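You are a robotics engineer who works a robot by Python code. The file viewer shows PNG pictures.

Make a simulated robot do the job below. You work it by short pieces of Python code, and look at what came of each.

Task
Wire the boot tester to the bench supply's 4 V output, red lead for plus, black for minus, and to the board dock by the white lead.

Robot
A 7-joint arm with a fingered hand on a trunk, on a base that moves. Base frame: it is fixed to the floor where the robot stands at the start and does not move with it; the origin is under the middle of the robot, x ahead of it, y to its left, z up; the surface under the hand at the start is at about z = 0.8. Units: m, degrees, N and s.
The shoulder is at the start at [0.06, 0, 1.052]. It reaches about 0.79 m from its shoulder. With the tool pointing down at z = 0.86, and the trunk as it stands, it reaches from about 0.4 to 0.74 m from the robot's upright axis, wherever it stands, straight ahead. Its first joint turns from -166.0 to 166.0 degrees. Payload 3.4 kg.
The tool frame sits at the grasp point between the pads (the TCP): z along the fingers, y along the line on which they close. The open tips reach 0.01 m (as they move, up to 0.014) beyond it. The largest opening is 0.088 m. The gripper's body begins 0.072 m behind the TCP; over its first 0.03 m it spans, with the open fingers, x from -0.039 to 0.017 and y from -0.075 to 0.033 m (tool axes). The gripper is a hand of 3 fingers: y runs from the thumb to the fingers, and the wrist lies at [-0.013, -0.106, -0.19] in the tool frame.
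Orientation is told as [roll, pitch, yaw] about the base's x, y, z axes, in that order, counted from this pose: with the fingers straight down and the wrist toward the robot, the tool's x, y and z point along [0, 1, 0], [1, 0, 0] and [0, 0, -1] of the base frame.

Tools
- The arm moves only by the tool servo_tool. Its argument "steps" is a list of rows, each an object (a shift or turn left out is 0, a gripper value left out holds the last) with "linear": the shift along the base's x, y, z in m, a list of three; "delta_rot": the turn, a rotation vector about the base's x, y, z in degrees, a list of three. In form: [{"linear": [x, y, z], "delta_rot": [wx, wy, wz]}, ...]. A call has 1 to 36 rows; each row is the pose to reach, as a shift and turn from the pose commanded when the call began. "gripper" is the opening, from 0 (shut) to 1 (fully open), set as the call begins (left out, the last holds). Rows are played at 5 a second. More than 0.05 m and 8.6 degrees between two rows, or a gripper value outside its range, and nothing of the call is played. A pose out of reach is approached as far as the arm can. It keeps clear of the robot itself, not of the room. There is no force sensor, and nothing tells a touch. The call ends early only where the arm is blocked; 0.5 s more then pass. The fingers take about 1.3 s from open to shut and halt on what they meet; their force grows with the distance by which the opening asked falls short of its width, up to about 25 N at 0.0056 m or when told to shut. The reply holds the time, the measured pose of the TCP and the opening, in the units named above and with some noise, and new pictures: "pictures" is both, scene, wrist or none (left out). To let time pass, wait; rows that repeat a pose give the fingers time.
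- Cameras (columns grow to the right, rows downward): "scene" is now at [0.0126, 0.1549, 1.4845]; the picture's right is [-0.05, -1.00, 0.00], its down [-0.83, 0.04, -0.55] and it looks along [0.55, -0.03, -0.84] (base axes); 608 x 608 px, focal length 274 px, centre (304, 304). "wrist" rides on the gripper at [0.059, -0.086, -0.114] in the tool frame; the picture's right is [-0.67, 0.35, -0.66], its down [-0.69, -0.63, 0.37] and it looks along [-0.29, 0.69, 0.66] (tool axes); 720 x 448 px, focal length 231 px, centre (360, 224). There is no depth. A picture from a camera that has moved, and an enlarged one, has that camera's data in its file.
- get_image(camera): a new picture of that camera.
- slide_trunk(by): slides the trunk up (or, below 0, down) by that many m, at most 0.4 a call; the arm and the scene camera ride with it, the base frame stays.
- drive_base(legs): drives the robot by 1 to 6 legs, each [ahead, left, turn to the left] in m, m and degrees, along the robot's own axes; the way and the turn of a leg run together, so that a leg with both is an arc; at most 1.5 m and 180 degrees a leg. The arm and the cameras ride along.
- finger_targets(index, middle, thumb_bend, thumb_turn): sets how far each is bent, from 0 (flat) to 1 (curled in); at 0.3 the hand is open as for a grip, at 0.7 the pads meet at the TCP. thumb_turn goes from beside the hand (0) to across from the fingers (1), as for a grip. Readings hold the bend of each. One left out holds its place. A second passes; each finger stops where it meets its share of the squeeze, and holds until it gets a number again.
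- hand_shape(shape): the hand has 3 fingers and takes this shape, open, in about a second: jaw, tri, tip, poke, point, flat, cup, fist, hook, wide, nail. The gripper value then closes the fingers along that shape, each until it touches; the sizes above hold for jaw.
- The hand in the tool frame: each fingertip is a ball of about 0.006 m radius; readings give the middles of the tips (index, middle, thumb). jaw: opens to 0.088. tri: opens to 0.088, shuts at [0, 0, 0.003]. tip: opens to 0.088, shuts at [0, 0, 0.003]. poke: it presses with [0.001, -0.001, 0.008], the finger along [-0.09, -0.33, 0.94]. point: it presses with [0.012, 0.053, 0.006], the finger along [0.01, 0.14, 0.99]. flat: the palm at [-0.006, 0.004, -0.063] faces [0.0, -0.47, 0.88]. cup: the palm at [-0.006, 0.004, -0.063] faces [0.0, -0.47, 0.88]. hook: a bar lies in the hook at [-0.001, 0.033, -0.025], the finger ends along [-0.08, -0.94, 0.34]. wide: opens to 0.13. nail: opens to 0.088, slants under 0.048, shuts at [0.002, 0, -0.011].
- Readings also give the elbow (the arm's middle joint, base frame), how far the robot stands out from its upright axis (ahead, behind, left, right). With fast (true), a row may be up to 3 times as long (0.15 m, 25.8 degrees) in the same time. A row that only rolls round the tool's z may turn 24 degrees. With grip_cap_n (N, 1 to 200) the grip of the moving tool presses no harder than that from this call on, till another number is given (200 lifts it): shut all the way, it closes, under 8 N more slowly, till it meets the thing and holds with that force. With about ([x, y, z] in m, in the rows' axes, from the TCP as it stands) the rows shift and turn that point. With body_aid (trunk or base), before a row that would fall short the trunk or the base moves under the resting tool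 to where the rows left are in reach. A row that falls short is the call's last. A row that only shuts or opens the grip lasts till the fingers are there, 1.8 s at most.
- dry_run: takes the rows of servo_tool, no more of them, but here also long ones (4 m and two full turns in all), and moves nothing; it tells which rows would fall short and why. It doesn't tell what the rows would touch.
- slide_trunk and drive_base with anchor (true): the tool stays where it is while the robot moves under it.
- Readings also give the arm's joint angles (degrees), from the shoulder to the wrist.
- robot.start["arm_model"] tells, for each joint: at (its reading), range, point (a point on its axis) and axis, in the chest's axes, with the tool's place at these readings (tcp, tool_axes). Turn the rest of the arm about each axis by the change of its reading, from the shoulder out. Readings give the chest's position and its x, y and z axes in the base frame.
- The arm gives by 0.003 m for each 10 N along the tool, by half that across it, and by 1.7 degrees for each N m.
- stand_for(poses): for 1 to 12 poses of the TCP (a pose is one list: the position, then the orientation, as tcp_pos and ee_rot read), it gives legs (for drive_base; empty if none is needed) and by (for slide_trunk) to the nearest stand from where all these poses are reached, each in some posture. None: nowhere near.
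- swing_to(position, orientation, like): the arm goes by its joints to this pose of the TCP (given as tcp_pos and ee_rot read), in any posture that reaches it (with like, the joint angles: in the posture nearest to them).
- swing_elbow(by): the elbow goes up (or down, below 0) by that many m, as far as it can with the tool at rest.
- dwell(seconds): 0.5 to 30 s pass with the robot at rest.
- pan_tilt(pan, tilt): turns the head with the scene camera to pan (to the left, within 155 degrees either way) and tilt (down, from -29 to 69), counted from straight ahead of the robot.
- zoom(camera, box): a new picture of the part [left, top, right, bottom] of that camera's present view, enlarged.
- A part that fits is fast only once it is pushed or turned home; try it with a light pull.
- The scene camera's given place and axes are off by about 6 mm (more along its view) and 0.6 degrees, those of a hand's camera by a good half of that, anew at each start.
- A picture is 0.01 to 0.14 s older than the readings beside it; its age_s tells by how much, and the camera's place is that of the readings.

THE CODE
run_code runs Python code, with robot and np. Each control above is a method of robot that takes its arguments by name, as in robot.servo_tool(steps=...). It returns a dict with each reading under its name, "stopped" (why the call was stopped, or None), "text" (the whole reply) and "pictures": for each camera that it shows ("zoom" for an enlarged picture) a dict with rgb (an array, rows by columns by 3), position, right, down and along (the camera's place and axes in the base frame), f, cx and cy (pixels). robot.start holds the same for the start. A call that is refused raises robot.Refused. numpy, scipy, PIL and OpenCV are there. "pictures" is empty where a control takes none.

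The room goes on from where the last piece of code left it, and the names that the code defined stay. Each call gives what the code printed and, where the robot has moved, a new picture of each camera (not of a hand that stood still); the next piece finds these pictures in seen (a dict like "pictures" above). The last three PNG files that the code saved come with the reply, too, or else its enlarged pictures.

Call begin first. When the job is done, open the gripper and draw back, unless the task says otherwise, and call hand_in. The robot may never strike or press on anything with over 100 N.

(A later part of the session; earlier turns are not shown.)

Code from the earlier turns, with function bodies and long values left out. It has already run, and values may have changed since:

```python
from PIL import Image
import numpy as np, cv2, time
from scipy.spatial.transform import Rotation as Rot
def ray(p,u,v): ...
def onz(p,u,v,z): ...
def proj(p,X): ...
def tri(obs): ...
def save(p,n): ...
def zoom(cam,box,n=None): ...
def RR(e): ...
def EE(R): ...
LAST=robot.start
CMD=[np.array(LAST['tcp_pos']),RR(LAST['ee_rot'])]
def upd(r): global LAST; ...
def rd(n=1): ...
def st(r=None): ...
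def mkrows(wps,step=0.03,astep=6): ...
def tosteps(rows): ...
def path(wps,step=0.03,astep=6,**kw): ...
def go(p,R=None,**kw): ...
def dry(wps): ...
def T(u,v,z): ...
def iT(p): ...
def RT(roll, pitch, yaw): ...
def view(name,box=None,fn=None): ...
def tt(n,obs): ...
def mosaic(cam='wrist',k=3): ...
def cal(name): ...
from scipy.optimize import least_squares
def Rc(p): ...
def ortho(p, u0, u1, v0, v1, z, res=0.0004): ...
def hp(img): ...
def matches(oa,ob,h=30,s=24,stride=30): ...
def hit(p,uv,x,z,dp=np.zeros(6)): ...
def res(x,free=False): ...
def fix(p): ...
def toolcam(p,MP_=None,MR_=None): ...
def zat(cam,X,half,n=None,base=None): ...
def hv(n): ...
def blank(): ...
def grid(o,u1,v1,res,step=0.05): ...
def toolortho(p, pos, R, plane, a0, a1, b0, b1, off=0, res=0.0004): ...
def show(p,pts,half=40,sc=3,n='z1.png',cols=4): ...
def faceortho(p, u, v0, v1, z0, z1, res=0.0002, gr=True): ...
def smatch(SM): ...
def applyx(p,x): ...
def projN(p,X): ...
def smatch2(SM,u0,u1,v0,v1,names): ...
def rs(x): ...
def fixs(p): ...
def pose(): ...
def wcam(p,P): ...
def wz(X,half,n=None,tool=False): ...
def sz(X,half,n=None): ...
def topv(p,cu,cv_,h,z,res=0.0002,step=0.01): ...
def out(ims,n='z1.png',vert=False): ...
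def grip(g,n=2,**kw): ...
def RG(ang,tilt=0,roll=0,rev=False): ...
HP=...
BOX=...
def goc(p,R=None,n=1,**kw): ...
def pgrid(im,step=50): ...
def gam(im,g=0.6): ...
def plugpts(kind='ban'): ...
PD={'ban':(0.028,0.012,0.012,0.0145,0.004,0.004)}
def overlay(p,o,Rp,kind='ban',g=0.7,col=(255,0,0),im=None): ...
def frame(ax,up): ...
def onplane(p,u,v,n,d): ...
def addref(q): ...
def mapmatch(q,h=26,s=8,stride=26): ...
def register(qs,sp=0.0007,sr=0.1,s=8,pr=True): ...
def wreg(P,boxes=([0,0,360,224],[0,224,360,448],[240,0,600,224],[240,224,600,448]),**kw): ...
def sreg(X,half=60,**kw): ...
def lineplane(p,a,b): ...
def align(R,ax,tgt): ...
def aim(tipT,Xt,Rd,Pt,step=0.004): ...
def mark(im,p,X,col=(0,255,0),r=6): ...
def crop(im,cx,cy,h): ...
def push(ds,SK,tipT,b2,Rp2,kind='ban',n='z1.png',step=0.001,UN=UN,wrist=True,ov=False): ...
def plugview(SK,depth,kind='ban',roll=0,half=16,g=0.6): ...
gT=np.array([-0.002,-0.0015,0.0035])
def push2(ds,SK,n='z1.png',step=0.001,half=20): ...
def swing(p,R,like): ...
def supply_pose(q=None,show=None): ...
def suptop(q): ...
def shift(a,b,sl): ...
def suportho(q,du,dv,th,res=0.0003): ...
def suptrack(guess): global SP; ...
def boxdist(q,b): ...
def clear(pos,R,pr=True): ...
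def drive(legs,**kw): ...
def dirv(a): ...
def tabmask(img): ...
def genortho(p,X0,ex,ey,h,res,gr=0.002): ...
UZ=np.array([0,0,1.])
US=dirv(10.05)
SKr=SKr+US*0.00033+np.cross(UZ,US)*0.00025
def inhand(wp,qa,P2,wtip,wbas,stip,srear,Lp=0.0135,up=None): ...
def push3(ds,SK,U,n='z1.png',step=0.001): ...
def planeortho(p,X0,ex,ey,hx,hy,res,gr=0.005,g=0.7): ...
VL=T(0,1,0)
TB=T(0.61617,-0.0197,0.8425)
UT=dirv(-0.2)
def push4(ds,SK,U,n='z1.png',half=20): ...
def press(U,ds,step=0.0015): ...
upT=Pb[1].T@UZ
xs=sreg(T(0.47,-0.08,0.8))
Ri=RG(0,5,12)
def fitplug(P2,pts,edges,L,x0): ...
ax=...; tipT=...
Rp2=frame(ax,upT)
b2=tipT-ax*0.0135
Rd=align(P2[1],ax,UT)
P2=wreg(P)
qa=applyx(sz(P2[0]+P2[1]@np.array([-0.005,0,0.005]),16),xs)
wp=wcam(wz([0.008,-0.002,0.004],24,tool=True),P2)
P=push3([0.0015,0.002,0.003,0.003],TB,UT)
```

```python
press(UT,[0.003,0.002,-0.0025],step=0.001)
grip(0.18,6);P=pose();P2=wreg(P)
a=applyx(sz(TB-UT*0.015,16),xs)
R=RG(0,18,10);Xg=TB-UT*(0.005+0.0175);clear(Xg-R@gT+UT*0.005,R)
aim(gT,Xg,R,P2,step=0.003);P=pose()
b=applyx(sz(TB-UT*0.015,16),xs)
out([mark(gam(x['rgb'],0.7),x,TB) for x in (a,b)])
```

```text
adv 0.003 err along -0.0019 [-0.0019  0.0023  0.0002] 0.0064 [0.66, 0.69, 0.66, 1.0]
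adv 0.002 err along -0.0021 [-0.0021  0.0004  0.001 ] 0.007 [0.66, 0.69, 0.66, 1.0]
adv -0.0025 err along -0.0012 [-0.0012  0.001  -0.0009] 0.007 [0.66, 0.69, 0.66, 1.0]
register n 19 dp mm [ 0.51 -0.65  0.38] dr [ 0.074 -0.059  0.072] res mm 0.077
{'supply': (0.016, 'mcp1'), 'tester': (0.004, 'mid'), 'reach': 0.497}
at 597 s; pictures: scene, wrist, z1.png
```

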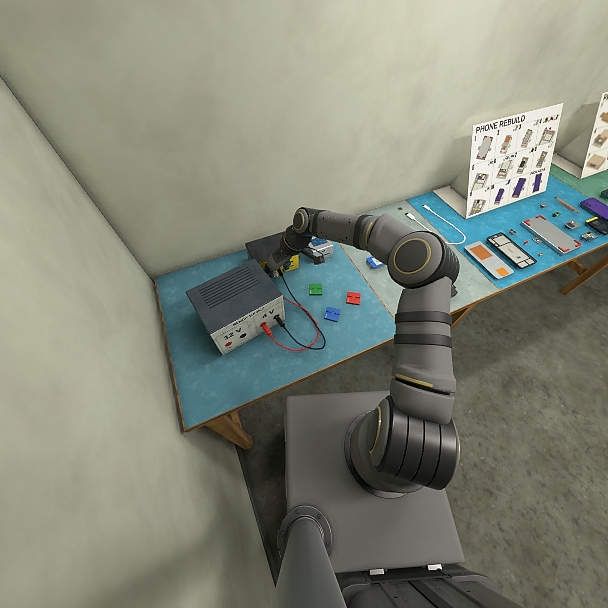

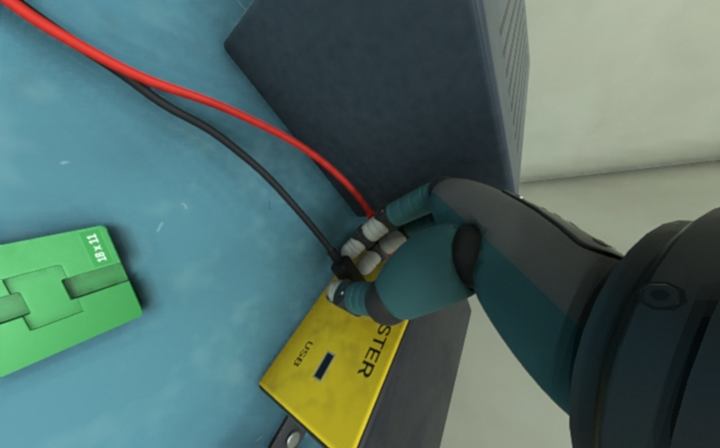

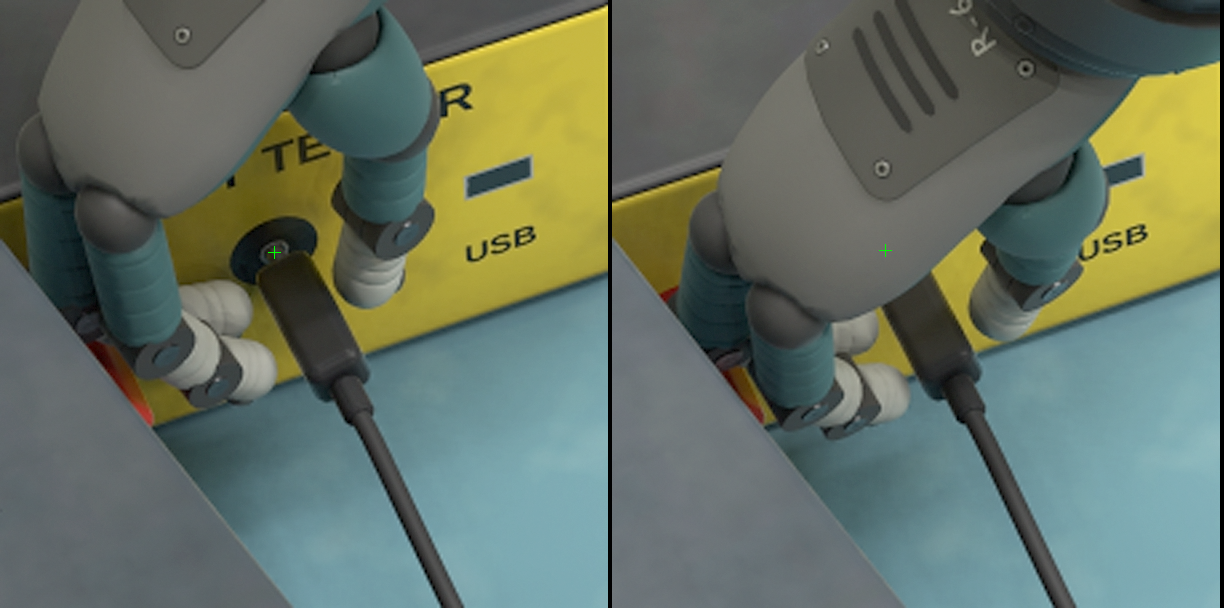

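```python
go(CMD[0]+UT*0.002,step=0.002)
grip(0.0,6,grip_cap_n=25);print(LAST['gripper_width'],LAST['fingertips'])
ims=[]
for ds in ([0.0],[0.004,0.003],[0.002,0.0015],[-0.006,-0.002]):
    press(UT,ds);q=applyx(sz(TB-UT*0.015,16),xs);ims.append(mark(gam(q['rgb'],0.7),q,TB)[150:500,130:480])
out(ims)
```

```text
0.0053 [[0.0036, 0.0089, 0.0026], [-0.0101, 0.0096, 0.0033], [-0.0005, -0.0086, 0.0021]]
adv 0.0 err along -0.0011 [-0.0011 -0.0006  0.0002] 0.0053 [0.68, 0.67, 0.67, 1.0]
adv 0.004 err along -0.0028 [-0.0028  0.0013 -0.0006] 0.0054 [0.67, 0.67, 0.67, 1.0]
adv 0.003 err along -0.0044 [-0.0044  0.0005 -0.0002] 0.0046 [0.67, 0.67, 0.67, 1.0]
adv 0.002 err along -0.0043 [-0.0043  0.0001  0.    ] 0.004 [0.67, 0.66, 0.67, 1.0]
adv 0.0015 err along -0.0031 [-0.0031 -0.0003  0.0012] 0.0042 [0.67, 0.67, 0.67, 1.0]
adv -0.006 err along -0.0 [-0.     -0.0001 -0.0003] 0.0042 [0.68, 0.67, 0.67, 1.0]
adv -0.002 err along 0.0019 [ 0.0019 -0.0003  0.0009] 0.0042 [0.68, 0.67, 0.67, 1.0]
at 607 s; pictures: scene, wrist, z1.png
```

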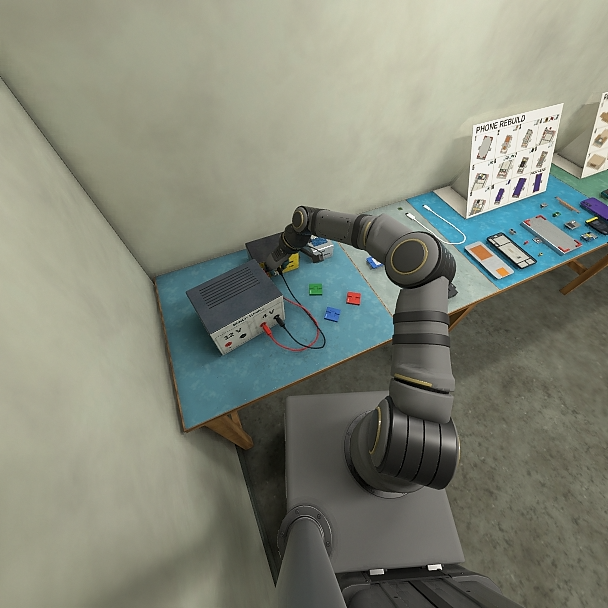

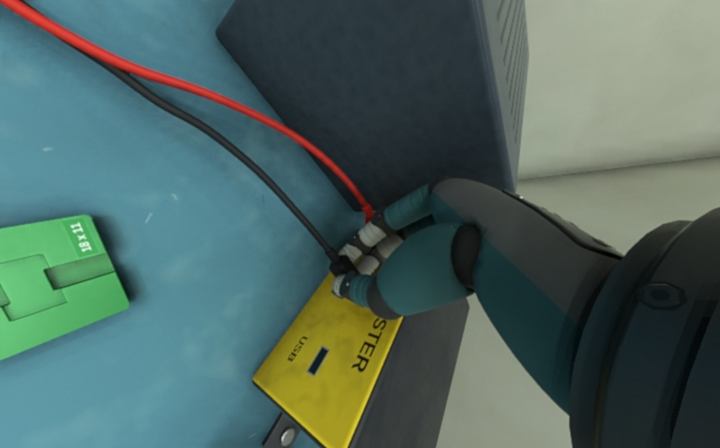

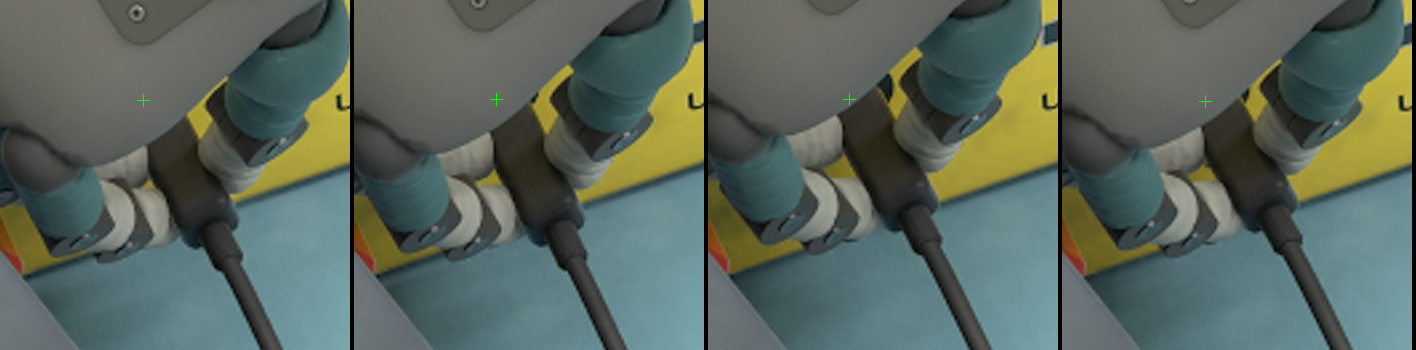

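```python
press(UT,[0.008,0.002,-0.0055])
grip(0.18,6)
go(CMD[0]+CMD[1]@np.array([0,0,-0.03]),step=0.006)
go(CMD[0]+T(-0.01,-0.005,0.04),step=0.012)
go(T(0.60,-0.07,0.95),RT(0,25,40),step=0.015);st();P=pose();P2=wreg(P)
w=wcam(wz(TB+VL*0.02-UT*0.015,36),P2)
out([gam(w['rgb'],0.7),planeortho(w,TB+VL*0.02,-VL,UT,0.04,0.045,0.00015)])
```

```text
adv 0.008 err along -0.0031 [-0.0031  0.0003  0.0003] 0.0044 [0.68, 0.67, 0.67, 1.0]
adv 0.002 err along -0.0046 [-0.0046  0.0009  0.0004] 0.0044 [0.68, 0.67, 0.67, 1.0]
adv -0.0055 err along -0.001 [-0.001   0.0013  0.0004] 0.0045 [0.69, 0.67, 0.67, 1.0]
t 619.8 tcp [0.585, 0.153, 0.9493] rot [0.3, 25.1, 61.4] w 0.0151 q [-1.8, 57.3, 31.2, 43.5, -18.0, 74.9, -39.9] elb [0.2959, 0.024, 1.1686]
register n 222 dp mm [-0.42 -0.24  0.26] dr [0.044 0.036 0.069] res mm 0.068
at 620 s; pictures: scene, wrist, z1.png
```

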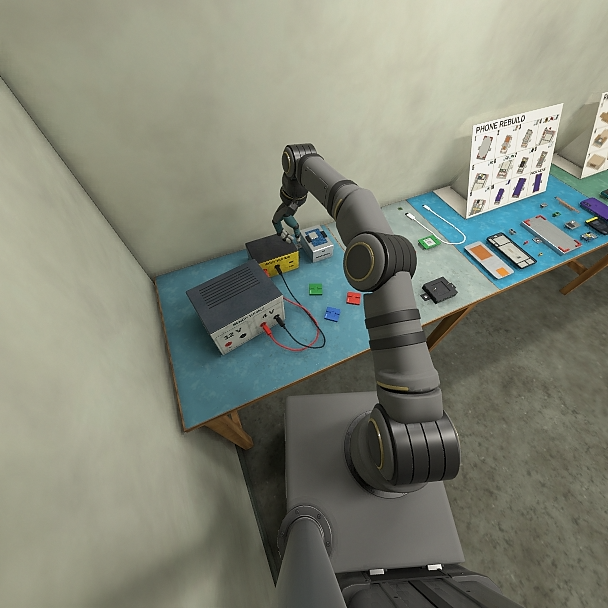

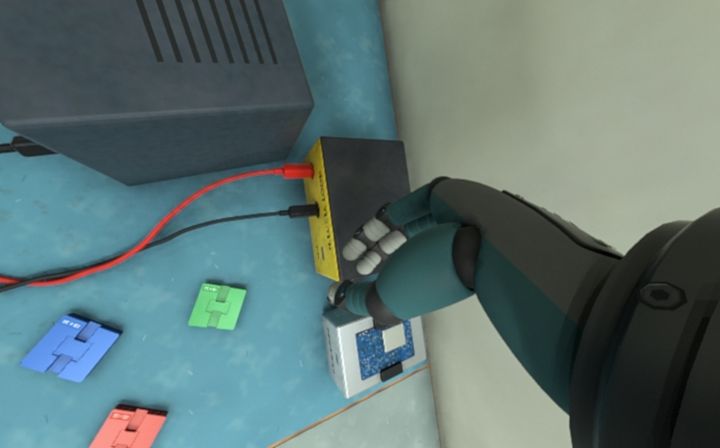

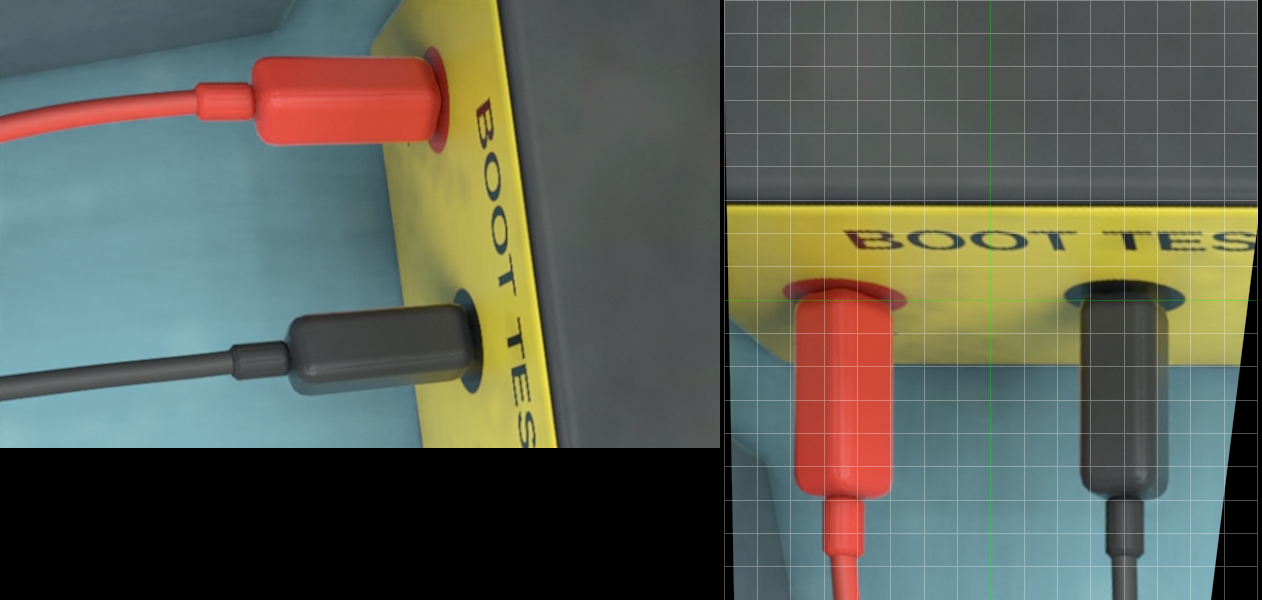

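```python
import inspect
SKb=SKr-0.0416*np.cross(UZ,US)
print(iT(SKb),iT(SKr),PD,HP,BOX)
s=robot.get_image(camera='scene')['pictures']['scene']
Image.fromarray(s['rgb']).resize((1216,1216),Image.LANCZOS).save('z2.png')
xs=sreg(SKr)
q=applyx(sz((SKr+SKb)/2-US*0.02,36),xs)
Image.fromarray(gam(q['rgb'],0.7)).save('z1.png')
for nm,(SK,rl) in {'b':(SKb,50),'r':(SKr,6)}.items():
    for tilt in (15,22,30):
        R=RG(10.05,tilt,rl,True);p=SK-US*0.02-R@gT
        print(nm,tilt,clear(p,R,False))
```

```text
[0.4495 0.0483 0.8424] [0.4423 0.0893 0.8424] {'ban': (0.03, 0.012, 0.012, 0.0135, 0.004, 0.004)} {'idx': ([0.005, 0.014, 0.003], 0.007), 'mid': ([-0.009, 0.014, 0.003], 0.007), 'th': ([0, -0.014, 0.003], 0.007), 'pip1': ([0.007, 0.0275, -0.027], 0.0075), 'pip2': ([-0.011, 0.0275, -0.027], 0.0075), 'mcp1': ([0.011, 0.027, -0.06], 0.0085), 'mcp2': ([-0.014, 0.027, -0.06], 0.0085), 'thk': ([0.003, -0.035, -0.035], 0.011), 'palm': ([-0.005, -0.005, -0.08], 0.022), 'fl': ([-0.013, -0.053, -0.12], 0.042), 'lk': ([-0.013, -0.08, -0.155], 0.042), 'wr': ([-0.013, -0.106, -0.19], 0.055), 'cam': ([0.063, -0.093, -0.12], 0.024), 'dip1': ([0.006, 0.021, -0.0076], 0.007), 'dip2': ([-0.01, 0.021, -0.0076], 0.007)} {'supply': [0.442, 0.587, -0.006, 0.189, 0.8, 0.928], 'tester': [0.616, 0.712, -0.093, 0.05, 0.8, 0.881], 'dock': [0.616, 0.71, -0.216, -0.143, 0.8, 0.865], 'lwall': [-1, 2, 0.345, 1, 0, 3], 'bwall': [0.767, 2, -3, 1, 0, 3]}
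register n 39 dp mm [-0.01  0.09  0.12] dr [ 0.003  0.007 -0.004] res mm 0.041
 scene shift mm [ 0.06 -0.02  0.  ]
b 15 {'supply': (0.007, 'idx'), 'reach': 0.325}
b 22 {'supply': (0.007, 'idx'), 'reach': 0.303}
b 30 {'supply': (0.008, 'idx'), 'reach': 0.278}
r 15 {'supply': (0.007, 'idx'), 'reach': 0.342}
r 22 {'supply': (0.007, 'idx'), 'reach': 0.322}
r 30 {'supply': (0.008, 'idx'), 'reach': 0.303}
at 620 s; pictures: z2.png, z1.png
```

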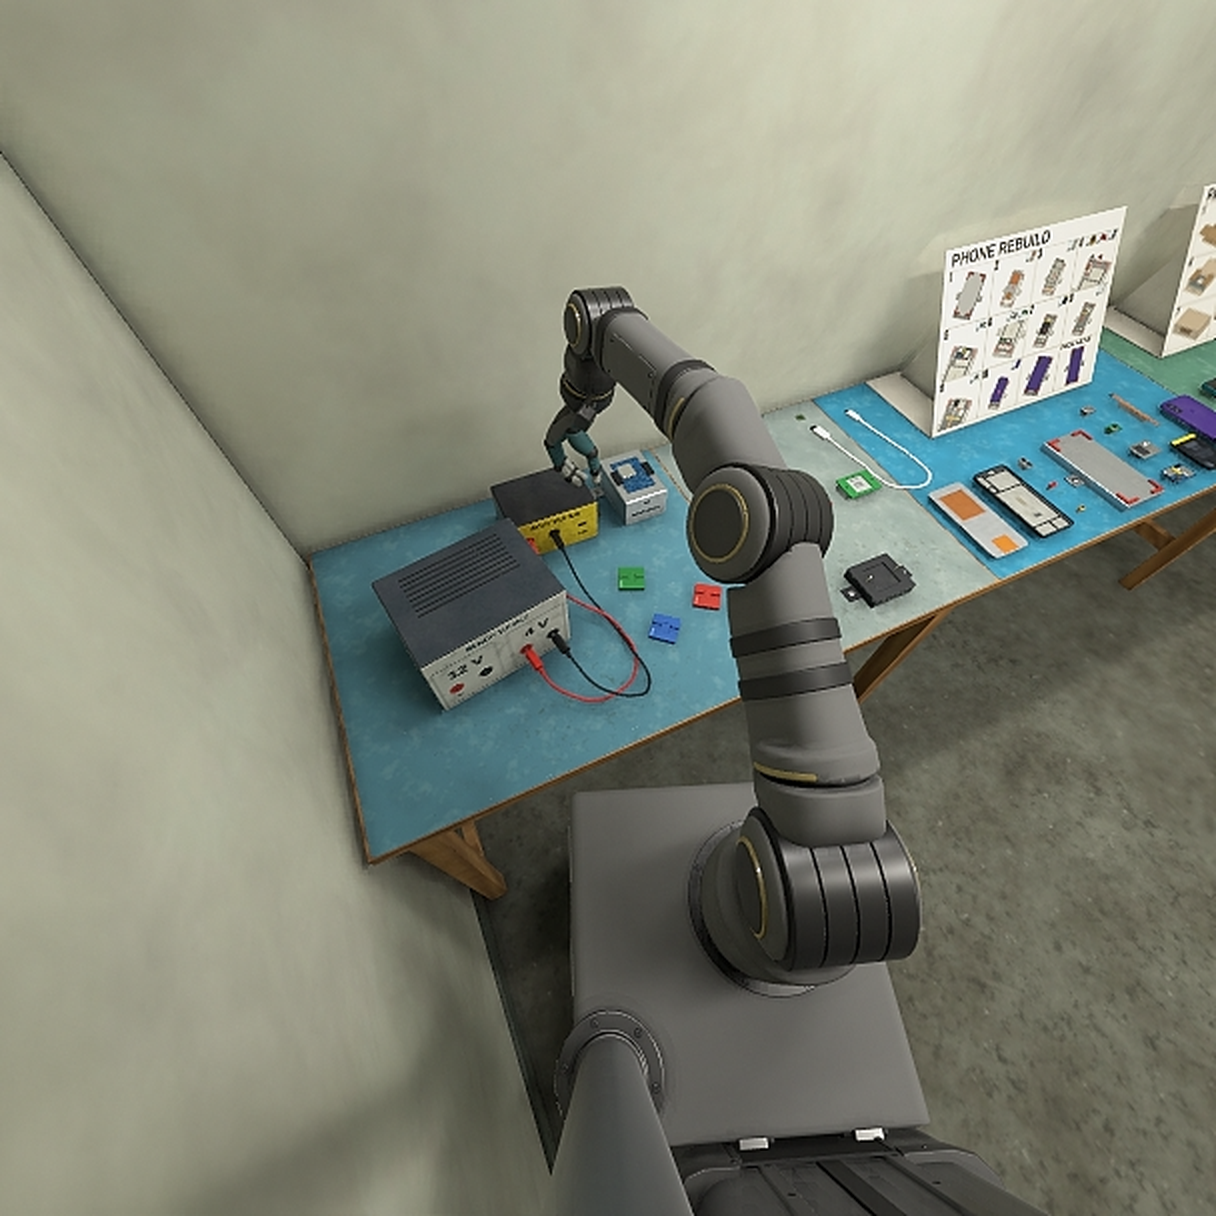

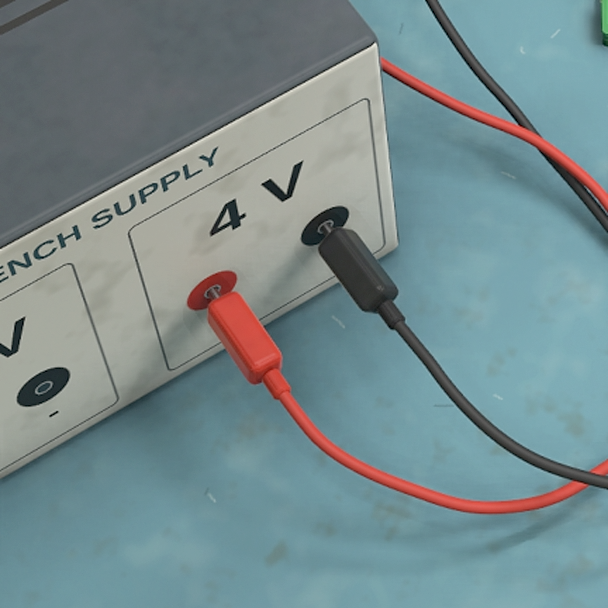

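```python
BOX['supply']=[0.45,0.59,0.022,0.24,0.8,0.928]
Rb=RG(10.05,20,50,True);pb=SKb-US*0.0205-Rb@gT
pre=pb-Rb[:,2]*0.05
print(iT(pre),iT(pb))
wps=[(T(0.50,-0.05,0.97),None),(T(0.43,-0.02,0.95),Rb),(pre,Rb)]
try:
    print(dry(wps))
except Exception as e: print('dry',e)
print(LAST['text'])
```

```text
[0.4202 0.0025 0.874 ] [0.4307 0.0409 0.8438]
every row is in reach
fingertips at the last pose, as now bent (base frame): [[0.4, 0.151, 0.862], [0.387, 0.148, 0.859], [0.386, 0.166, 0.884]]
time_s: 620.3
tcp_pos: [0.5849, 0.1532, 0.9493]
ee_rot: [0.2, 25.1, 61.4]
gripper_width: 0.0151
shape: jaw
bend: [0.63, 0.63, 0.64, 1.0]
fingertips: [[0.0053, 0.0143, 0.0024], [-0.0089, 0.0146, 0.0037], [0.0004, -0.0146, 0.0029]]
joint angles: [-1.8, 57.3, 31.2, 43.5, -18.1, 74.8, -39.9]
elbow: [0.2959, 0.024, 1.1686]
trunk travel left (down, up): [-0.526, 0.064]
robot x, y, heading: [0.0016, 0.0019, -0.0]
stands out: [0.641, 0.245, 0.237, 0.237]
chest position: [0.0016, 0.0011, 1.0525]
chest axes: [[1.0, 0.0, -0.0001], [0.0, 1.0, -0.0008], [0.0001, 0.0008, 1.0]]
head pan, tilt: [-3.0, 56.7]
at 620 s; pictures: scene, wrist
```

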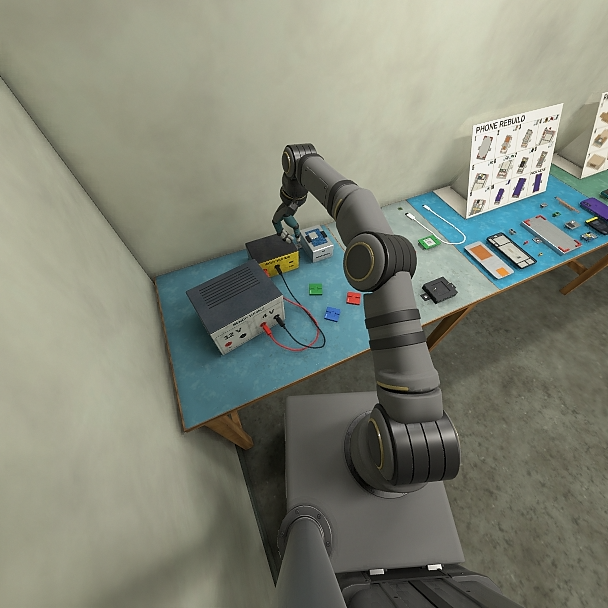

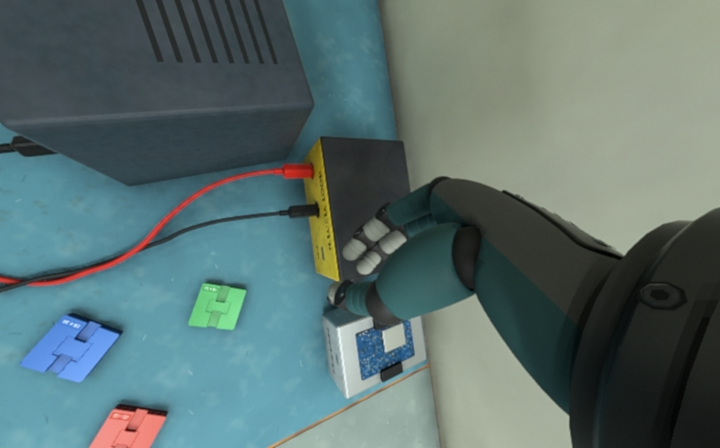

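```python
path(wps);st()
P=pose();P2=wreg(P)
print(iT(P2[0]-P[0]))
w=wcam(wz(SKb-US*0.02,50),P2)
xs=sreg(SKb);q=applyx(sz((SKr+SKb)/2-US*0.02,40),xs)
out([gam(w['rgb'],0.7),gam(q['rgb'],0.7)])
```

```text
t 626.8 tcp [0.3896, 0.1546, 0.8763] rot [20.0, 50.0, -58.8] w 0.0151 q [8.9, 13.8, 20.7, 131.0, 25.0, 26.9, 62.1] elb [0.1518, -0.0011, 1.2972]
register n 167 dp mm [ 0.03 -1.89 -0.74] dr [ 0.023 -0.101  0.044] res mm 0.064
[ 0.0003 -0.0018 -0.0007]
register n 34 dp mm [-0.12  0.12  0.22] dr [0.005 0.01  0.014] res mm 0.059
 scene shift mm [ 0.04 -0.07  0.  ]
at 627 s; pictures: scene, wrist, z1.png
```

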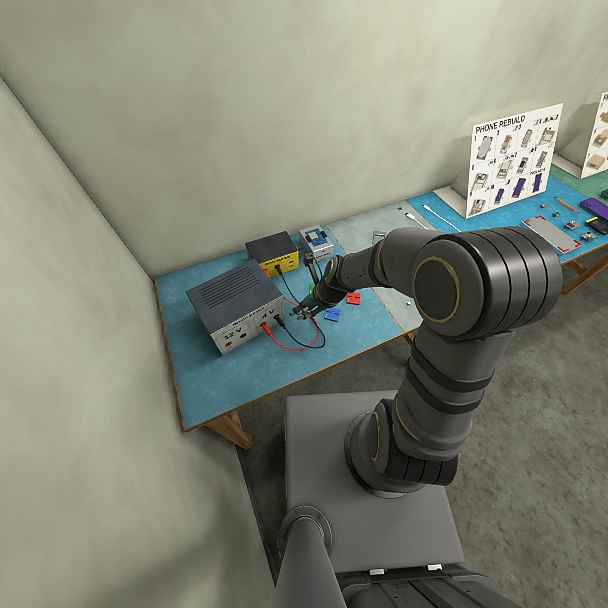

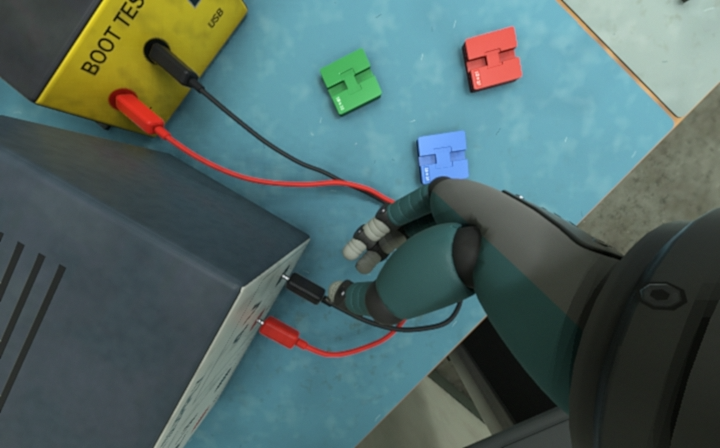

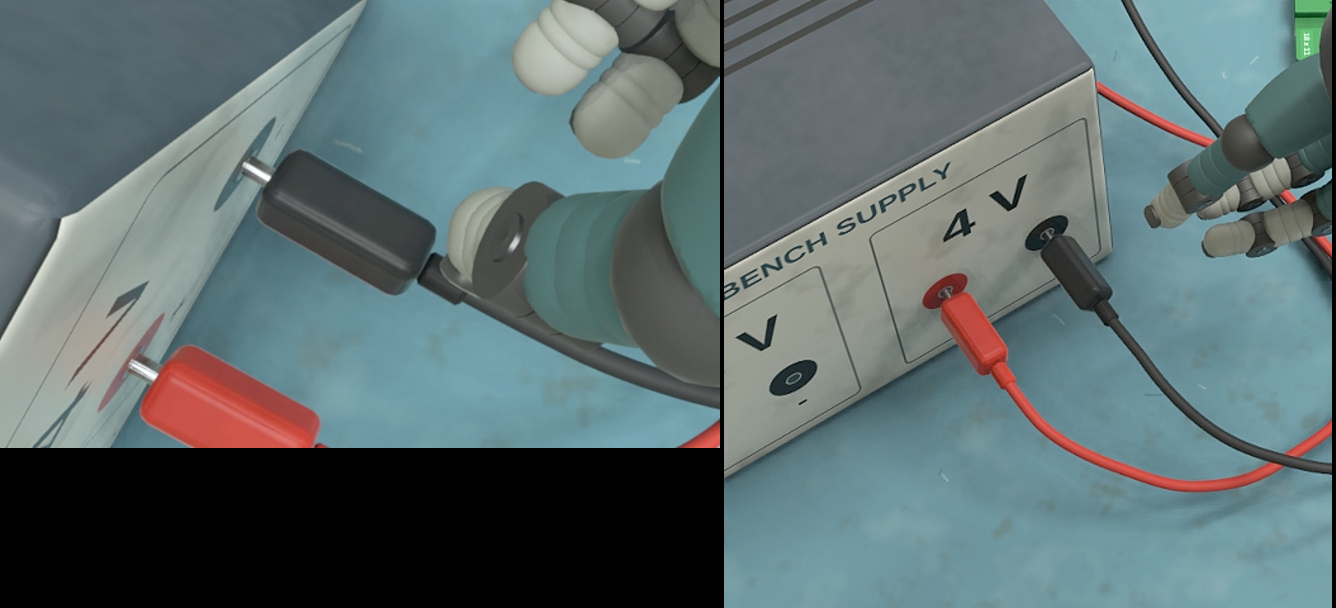

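```python
def axview(p,SK,U,hx=0.03,hy=0.012,res=0.0001,c=-0.02,g=0.6):
    d=SK+U*c-p['position'];d/=np.linalg.norm(d);ey=np.cross(d,U);ey/=np.linalg.norm(ey)
    return planeortho(p,SK+U*c,U,ey,hx,hy,res,g=g),ey
a,e1=axview(w,SKb,US);b,e2=axview(q,SKb,US);c,e3=axview(w,SKr,US);d,e4=axview(q,SKr,US)
print(iT(e1),iT(e2))
out([np.hstack([a,b]),np.hstack([c,d])],vert=True)
```

```text
[ 0.157  -0.8859 -0.4365] [ 0.1695 -0.9564  0.2379]
at 627 s; pictures: z1.png
```

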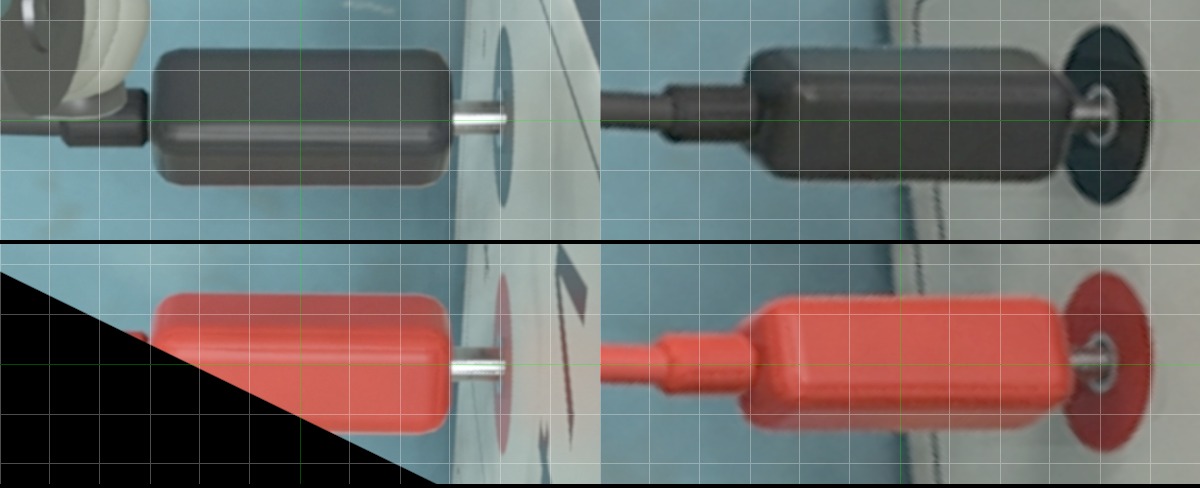

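```python
Xg=SKb-US*0.0205+e1*0.0004
aim(gT,Xg-Rb[:,2]*0.015,Rb,P2,step=0.012)
P=pose();P2=wreg(P)
aim(gT,Xg,Rb,P2,step=0.005)
P=pose();P2=wreg(P);print('grasp pt err',iT(P2[0]+P2[1]@gT-Xg))
w=wcam(wz(SKb-US*0.02,55),P2)
q=applyx(sz((SKr+SKb)/2-US*0.02,36),xs)
out([gam(w['rgb'],0.7),gam(q['rgb'],0.7)])
```

```text
register n 89 dp mm [ 0.26 -0.71  0.59] dr [ 0.017 -0.055  0.053] res mm 0.061
register n 65 dp mm [ 0.85 -0.59  0.2 ] dr [-0.021 -0.064 -0.048] res mm 0.074
grasp pt err [ 0.0001 -0.0005  0.0001]
at 631 s; pictures: scene, wrist, z1.png
```

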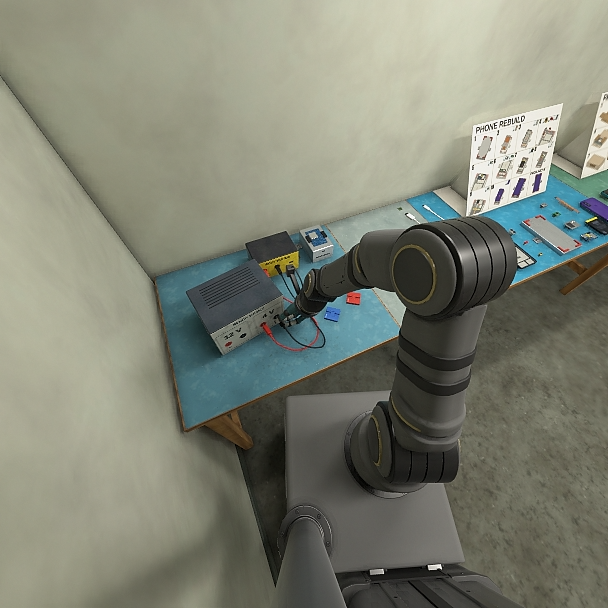

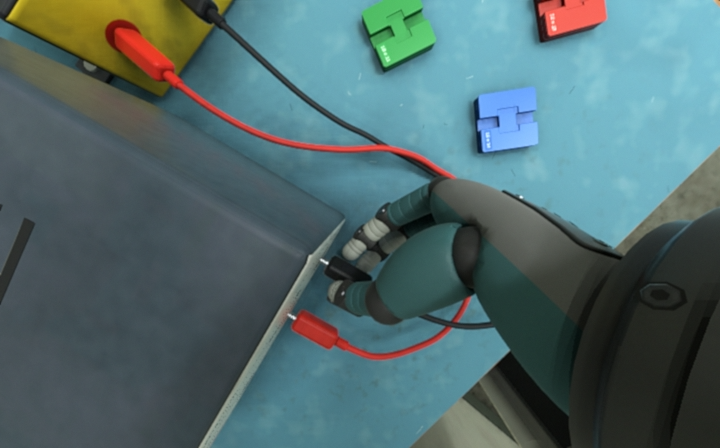

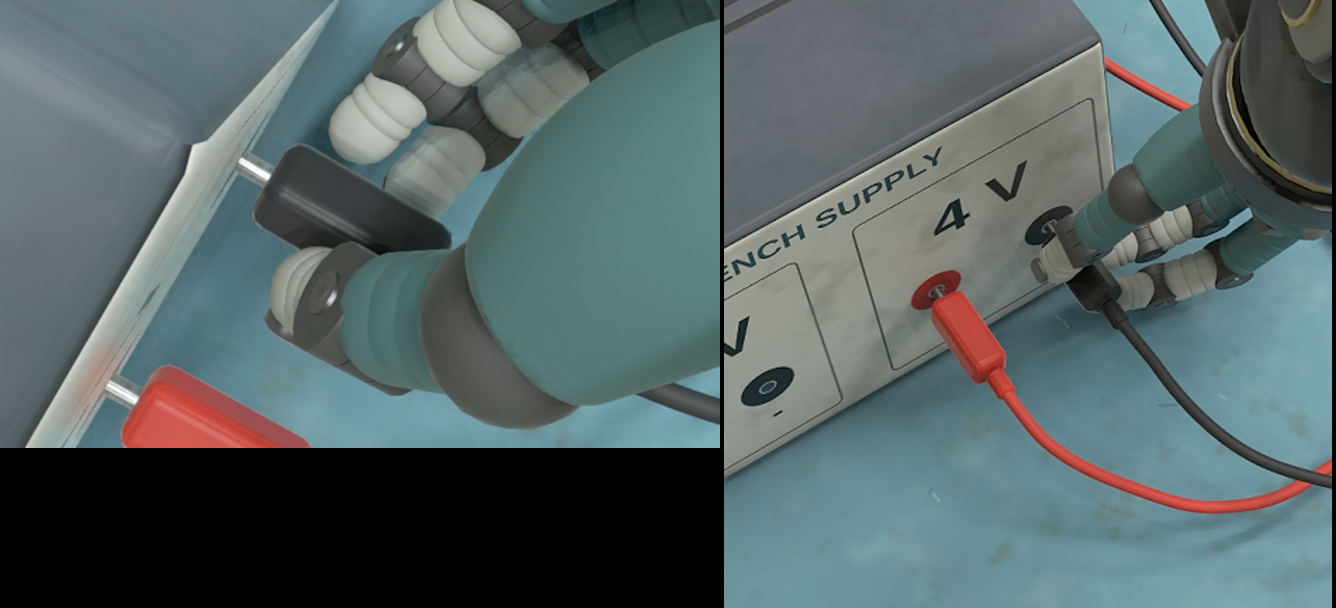

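```python
grip(0,6,grip_cap_n=25);P=pose();print(iT(P[0]-CMD[0]),LAST['gripper_width'],LAST['bend'])
C0=CMD[0].copy()
ims=[]
for d in [0.004,0.002,0.0015,0.0015]:
    P=press(US,[d]);w=wz(SKb-US*0.008,24);ims.append(gam(w['rgb'],0.6)[:,180:540])
out(ims)
```

```text
[-0.0009 -0.0008  0.0004] 0.0032 [0.67, 0.67, 0.68, 1.0]
adv 0.004 err along -0.0028 [-0.0027 -0.0009  0.0004] 0.0031 [0.67, 0.67, 0.68, 1.0]
adv 0.002 err along -0.0039 [-0.0036 -0.0019  0.0003] 0.0031 [0.67, 0.67, 0.68, 1.0]
adv 0.0015 err along -0.0052 [-0.0049 -0.002   0.0003] 0.0031 [0.68, 0.67, 0.68, 1.0]
adv 0.0015 err along -0.0061 [-0.0059 -0.0021 -0.0009] 0.0037 [0.69, 0.67, 0.68, 1.0]
at 638 s; pictures: scene, wrist, z1.png
```

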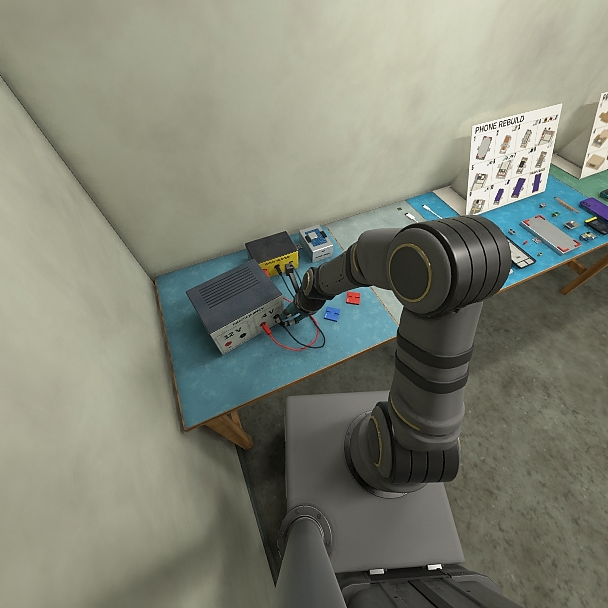

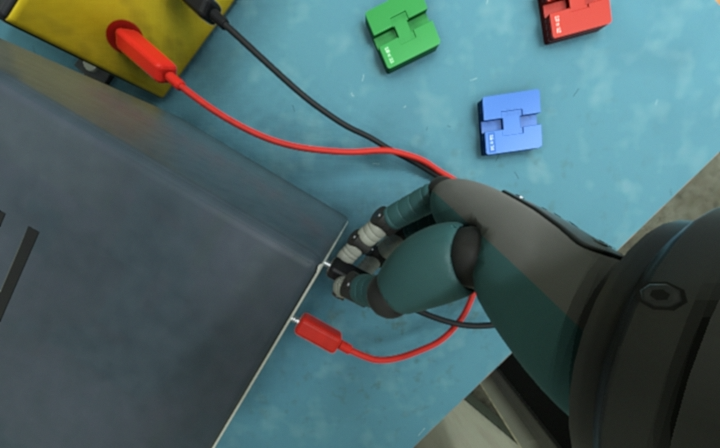

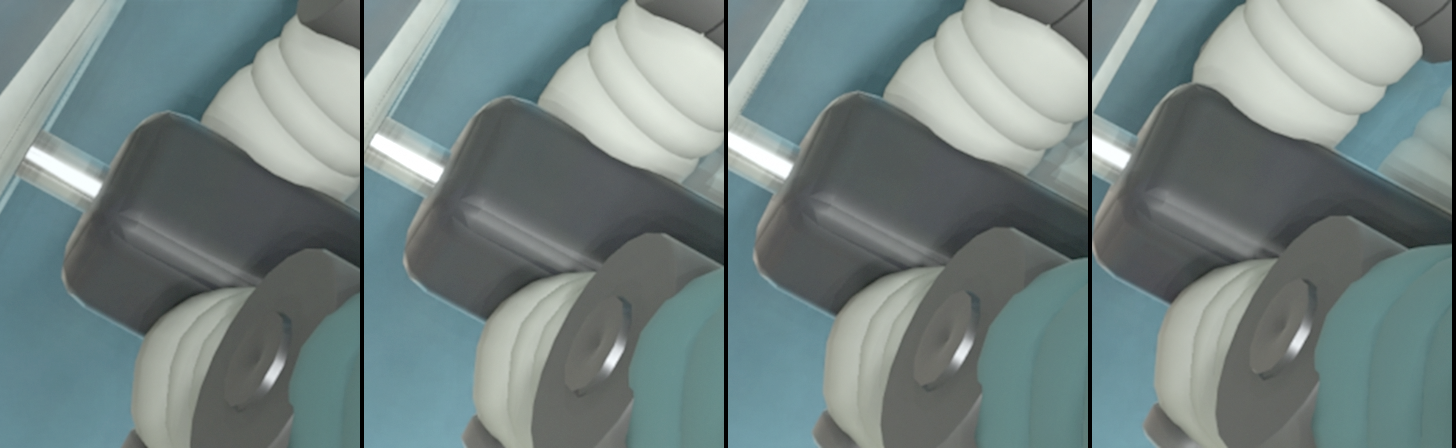

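```python
P=pose();P2=wreg(P);print(iT(P[0]-CMD[0]),Rot.from_matrix(P[1]@CMD[1].T).as_rotvec(degrees=True),LAST['fingertips'])
w=wcam(wz(SKb-US*0.015,50),P2)
q=applyx(sz((SKr+SKb)/2-US*0.02,30),xs)
a,e1_=axview(w,SKb,US);b,_=axview(q,SKb,US);c,e3=axview(w,SKr,US);d,e4=axview(q,SKr,US)
out([gam(w['rgb'],0.7),gam(q['rgb'],0.7)]);out([np.hstack([a,b]),np.hstack([c,d])],'z2.png',vert=True)
print('grasp pt',iT(P2[0]+P2[1]@gT-Xg))
```

```text
register n 64 dp mm [-0.3  -0.76  0.47] dr [ 0.059 -0.036  0.024] res mm 0.077
[-0.0059 -0.0021 -0.0009] [-0.1952  0.2533  0.1105] [[0.0052, 0.0076, 0.0035], [-0.0094, 0.0094, 0.0034], [-0.002, -0.0098, 0.003]]
grasp pt [ 0.0031 -0.0003 -0.0009]
at 638 s; pictures: scene, wrist, z1.png, z2.png
```

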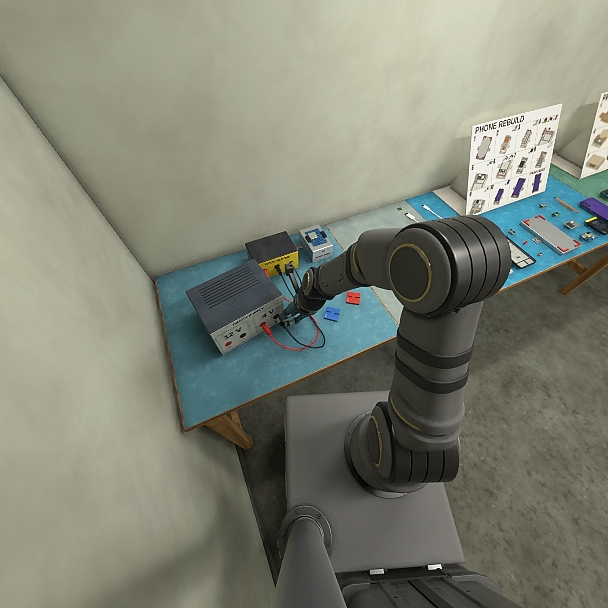

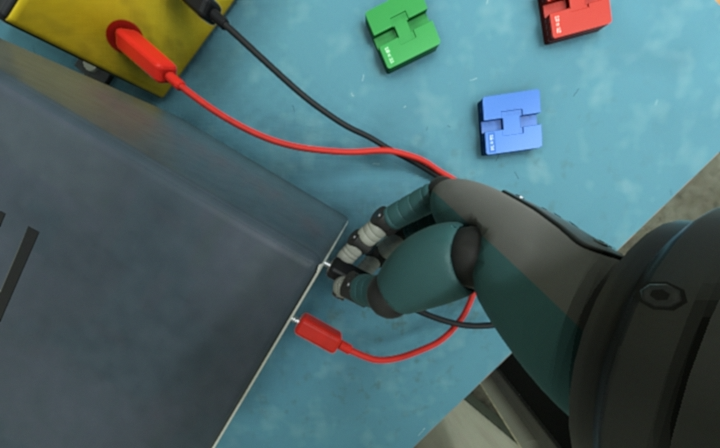

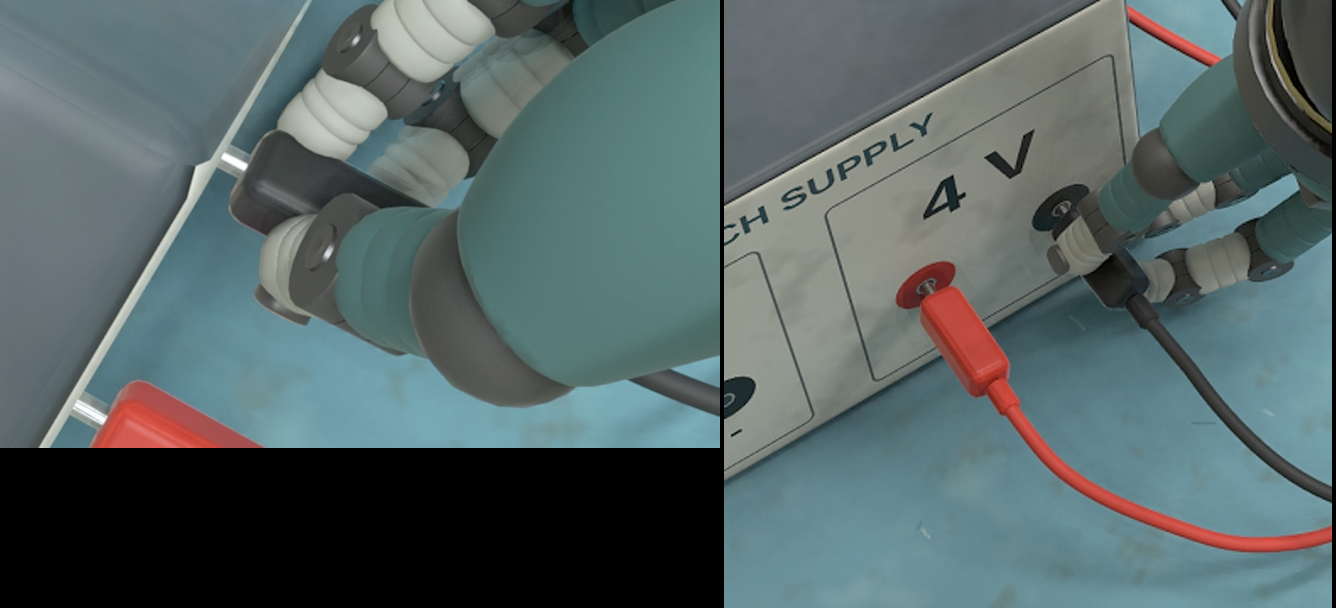

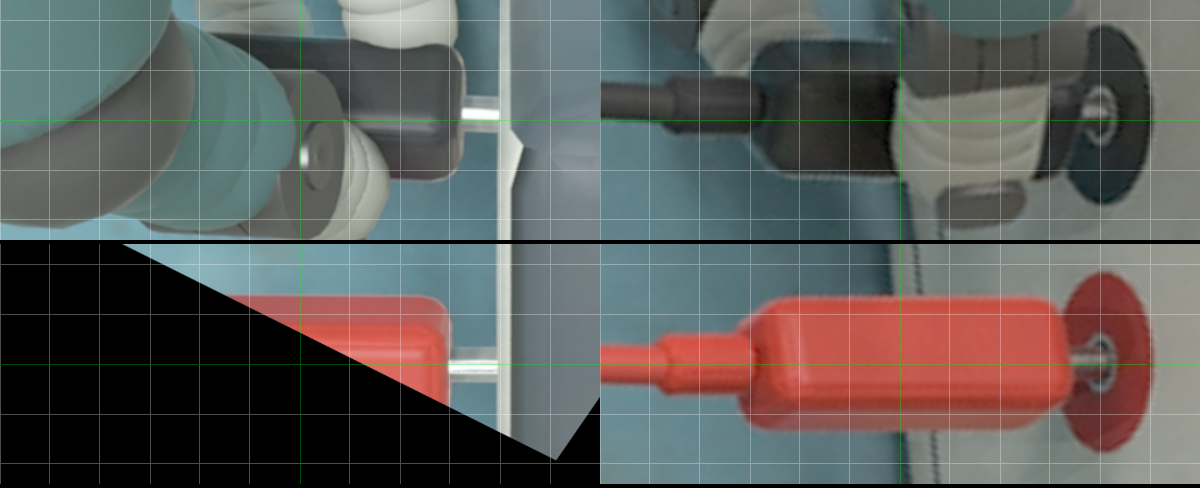

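```python
go(CMD[0]-US*0.0058,step=0.002);P=pose();print(iT(P[0]-CMD[0]))
grip(0.17,5)
P=pose();P2=wreg(P)
w=wcam(wz(SKb-US*0.015,50),P2);a,_=axview(w,SKb,US)
Xg=SKb-US*0.0235
aim(gT,Xg,Rb,P2,step=0.003)
P=pose();P2=wreg(P);print('grasp pt err',iT(P2[0]+P2[1]@gT-Xg))
grip(0,6,grip_cap_n=25);P=pose();print(iT(P[0]-CMD[0]),LAST['gripper_width'],LAST['bend'])
P2=wreg(P);w=wcam(wz(SKb-US*0.015,50),P2);b,_=axview(w,SKb,US)
q=applyx(sz((SKr+SKb)/2-US*0.02,30),xs);c,_=axview(q,SKb,US)
out([a,b,c],vert=True)
```

```text
[-0.0009 -0.0004  0.001 ]
register n 63 dp mm [-0.34 -1.12  0.27] dr [0.075 0.032 0.048] res mm 0.091
register n 65 dp mm [ 0.57 -1.51  0.67] dr [0.037 0.023 0.058] res mm 0.061
grasp pt err [ 0.      0.0008 -0.0002]
[-0.0012  0.0002  0.    ] 0.0067 [0.68, 0.68, 0.65, 1.0]
register n 67 dp mm [ 0.65 -1.83 -0.1 ] dr [-0.043 -0.015  0.009] res mm 0.06
at 646 s; pictures: scene, wrist, z1.png
```

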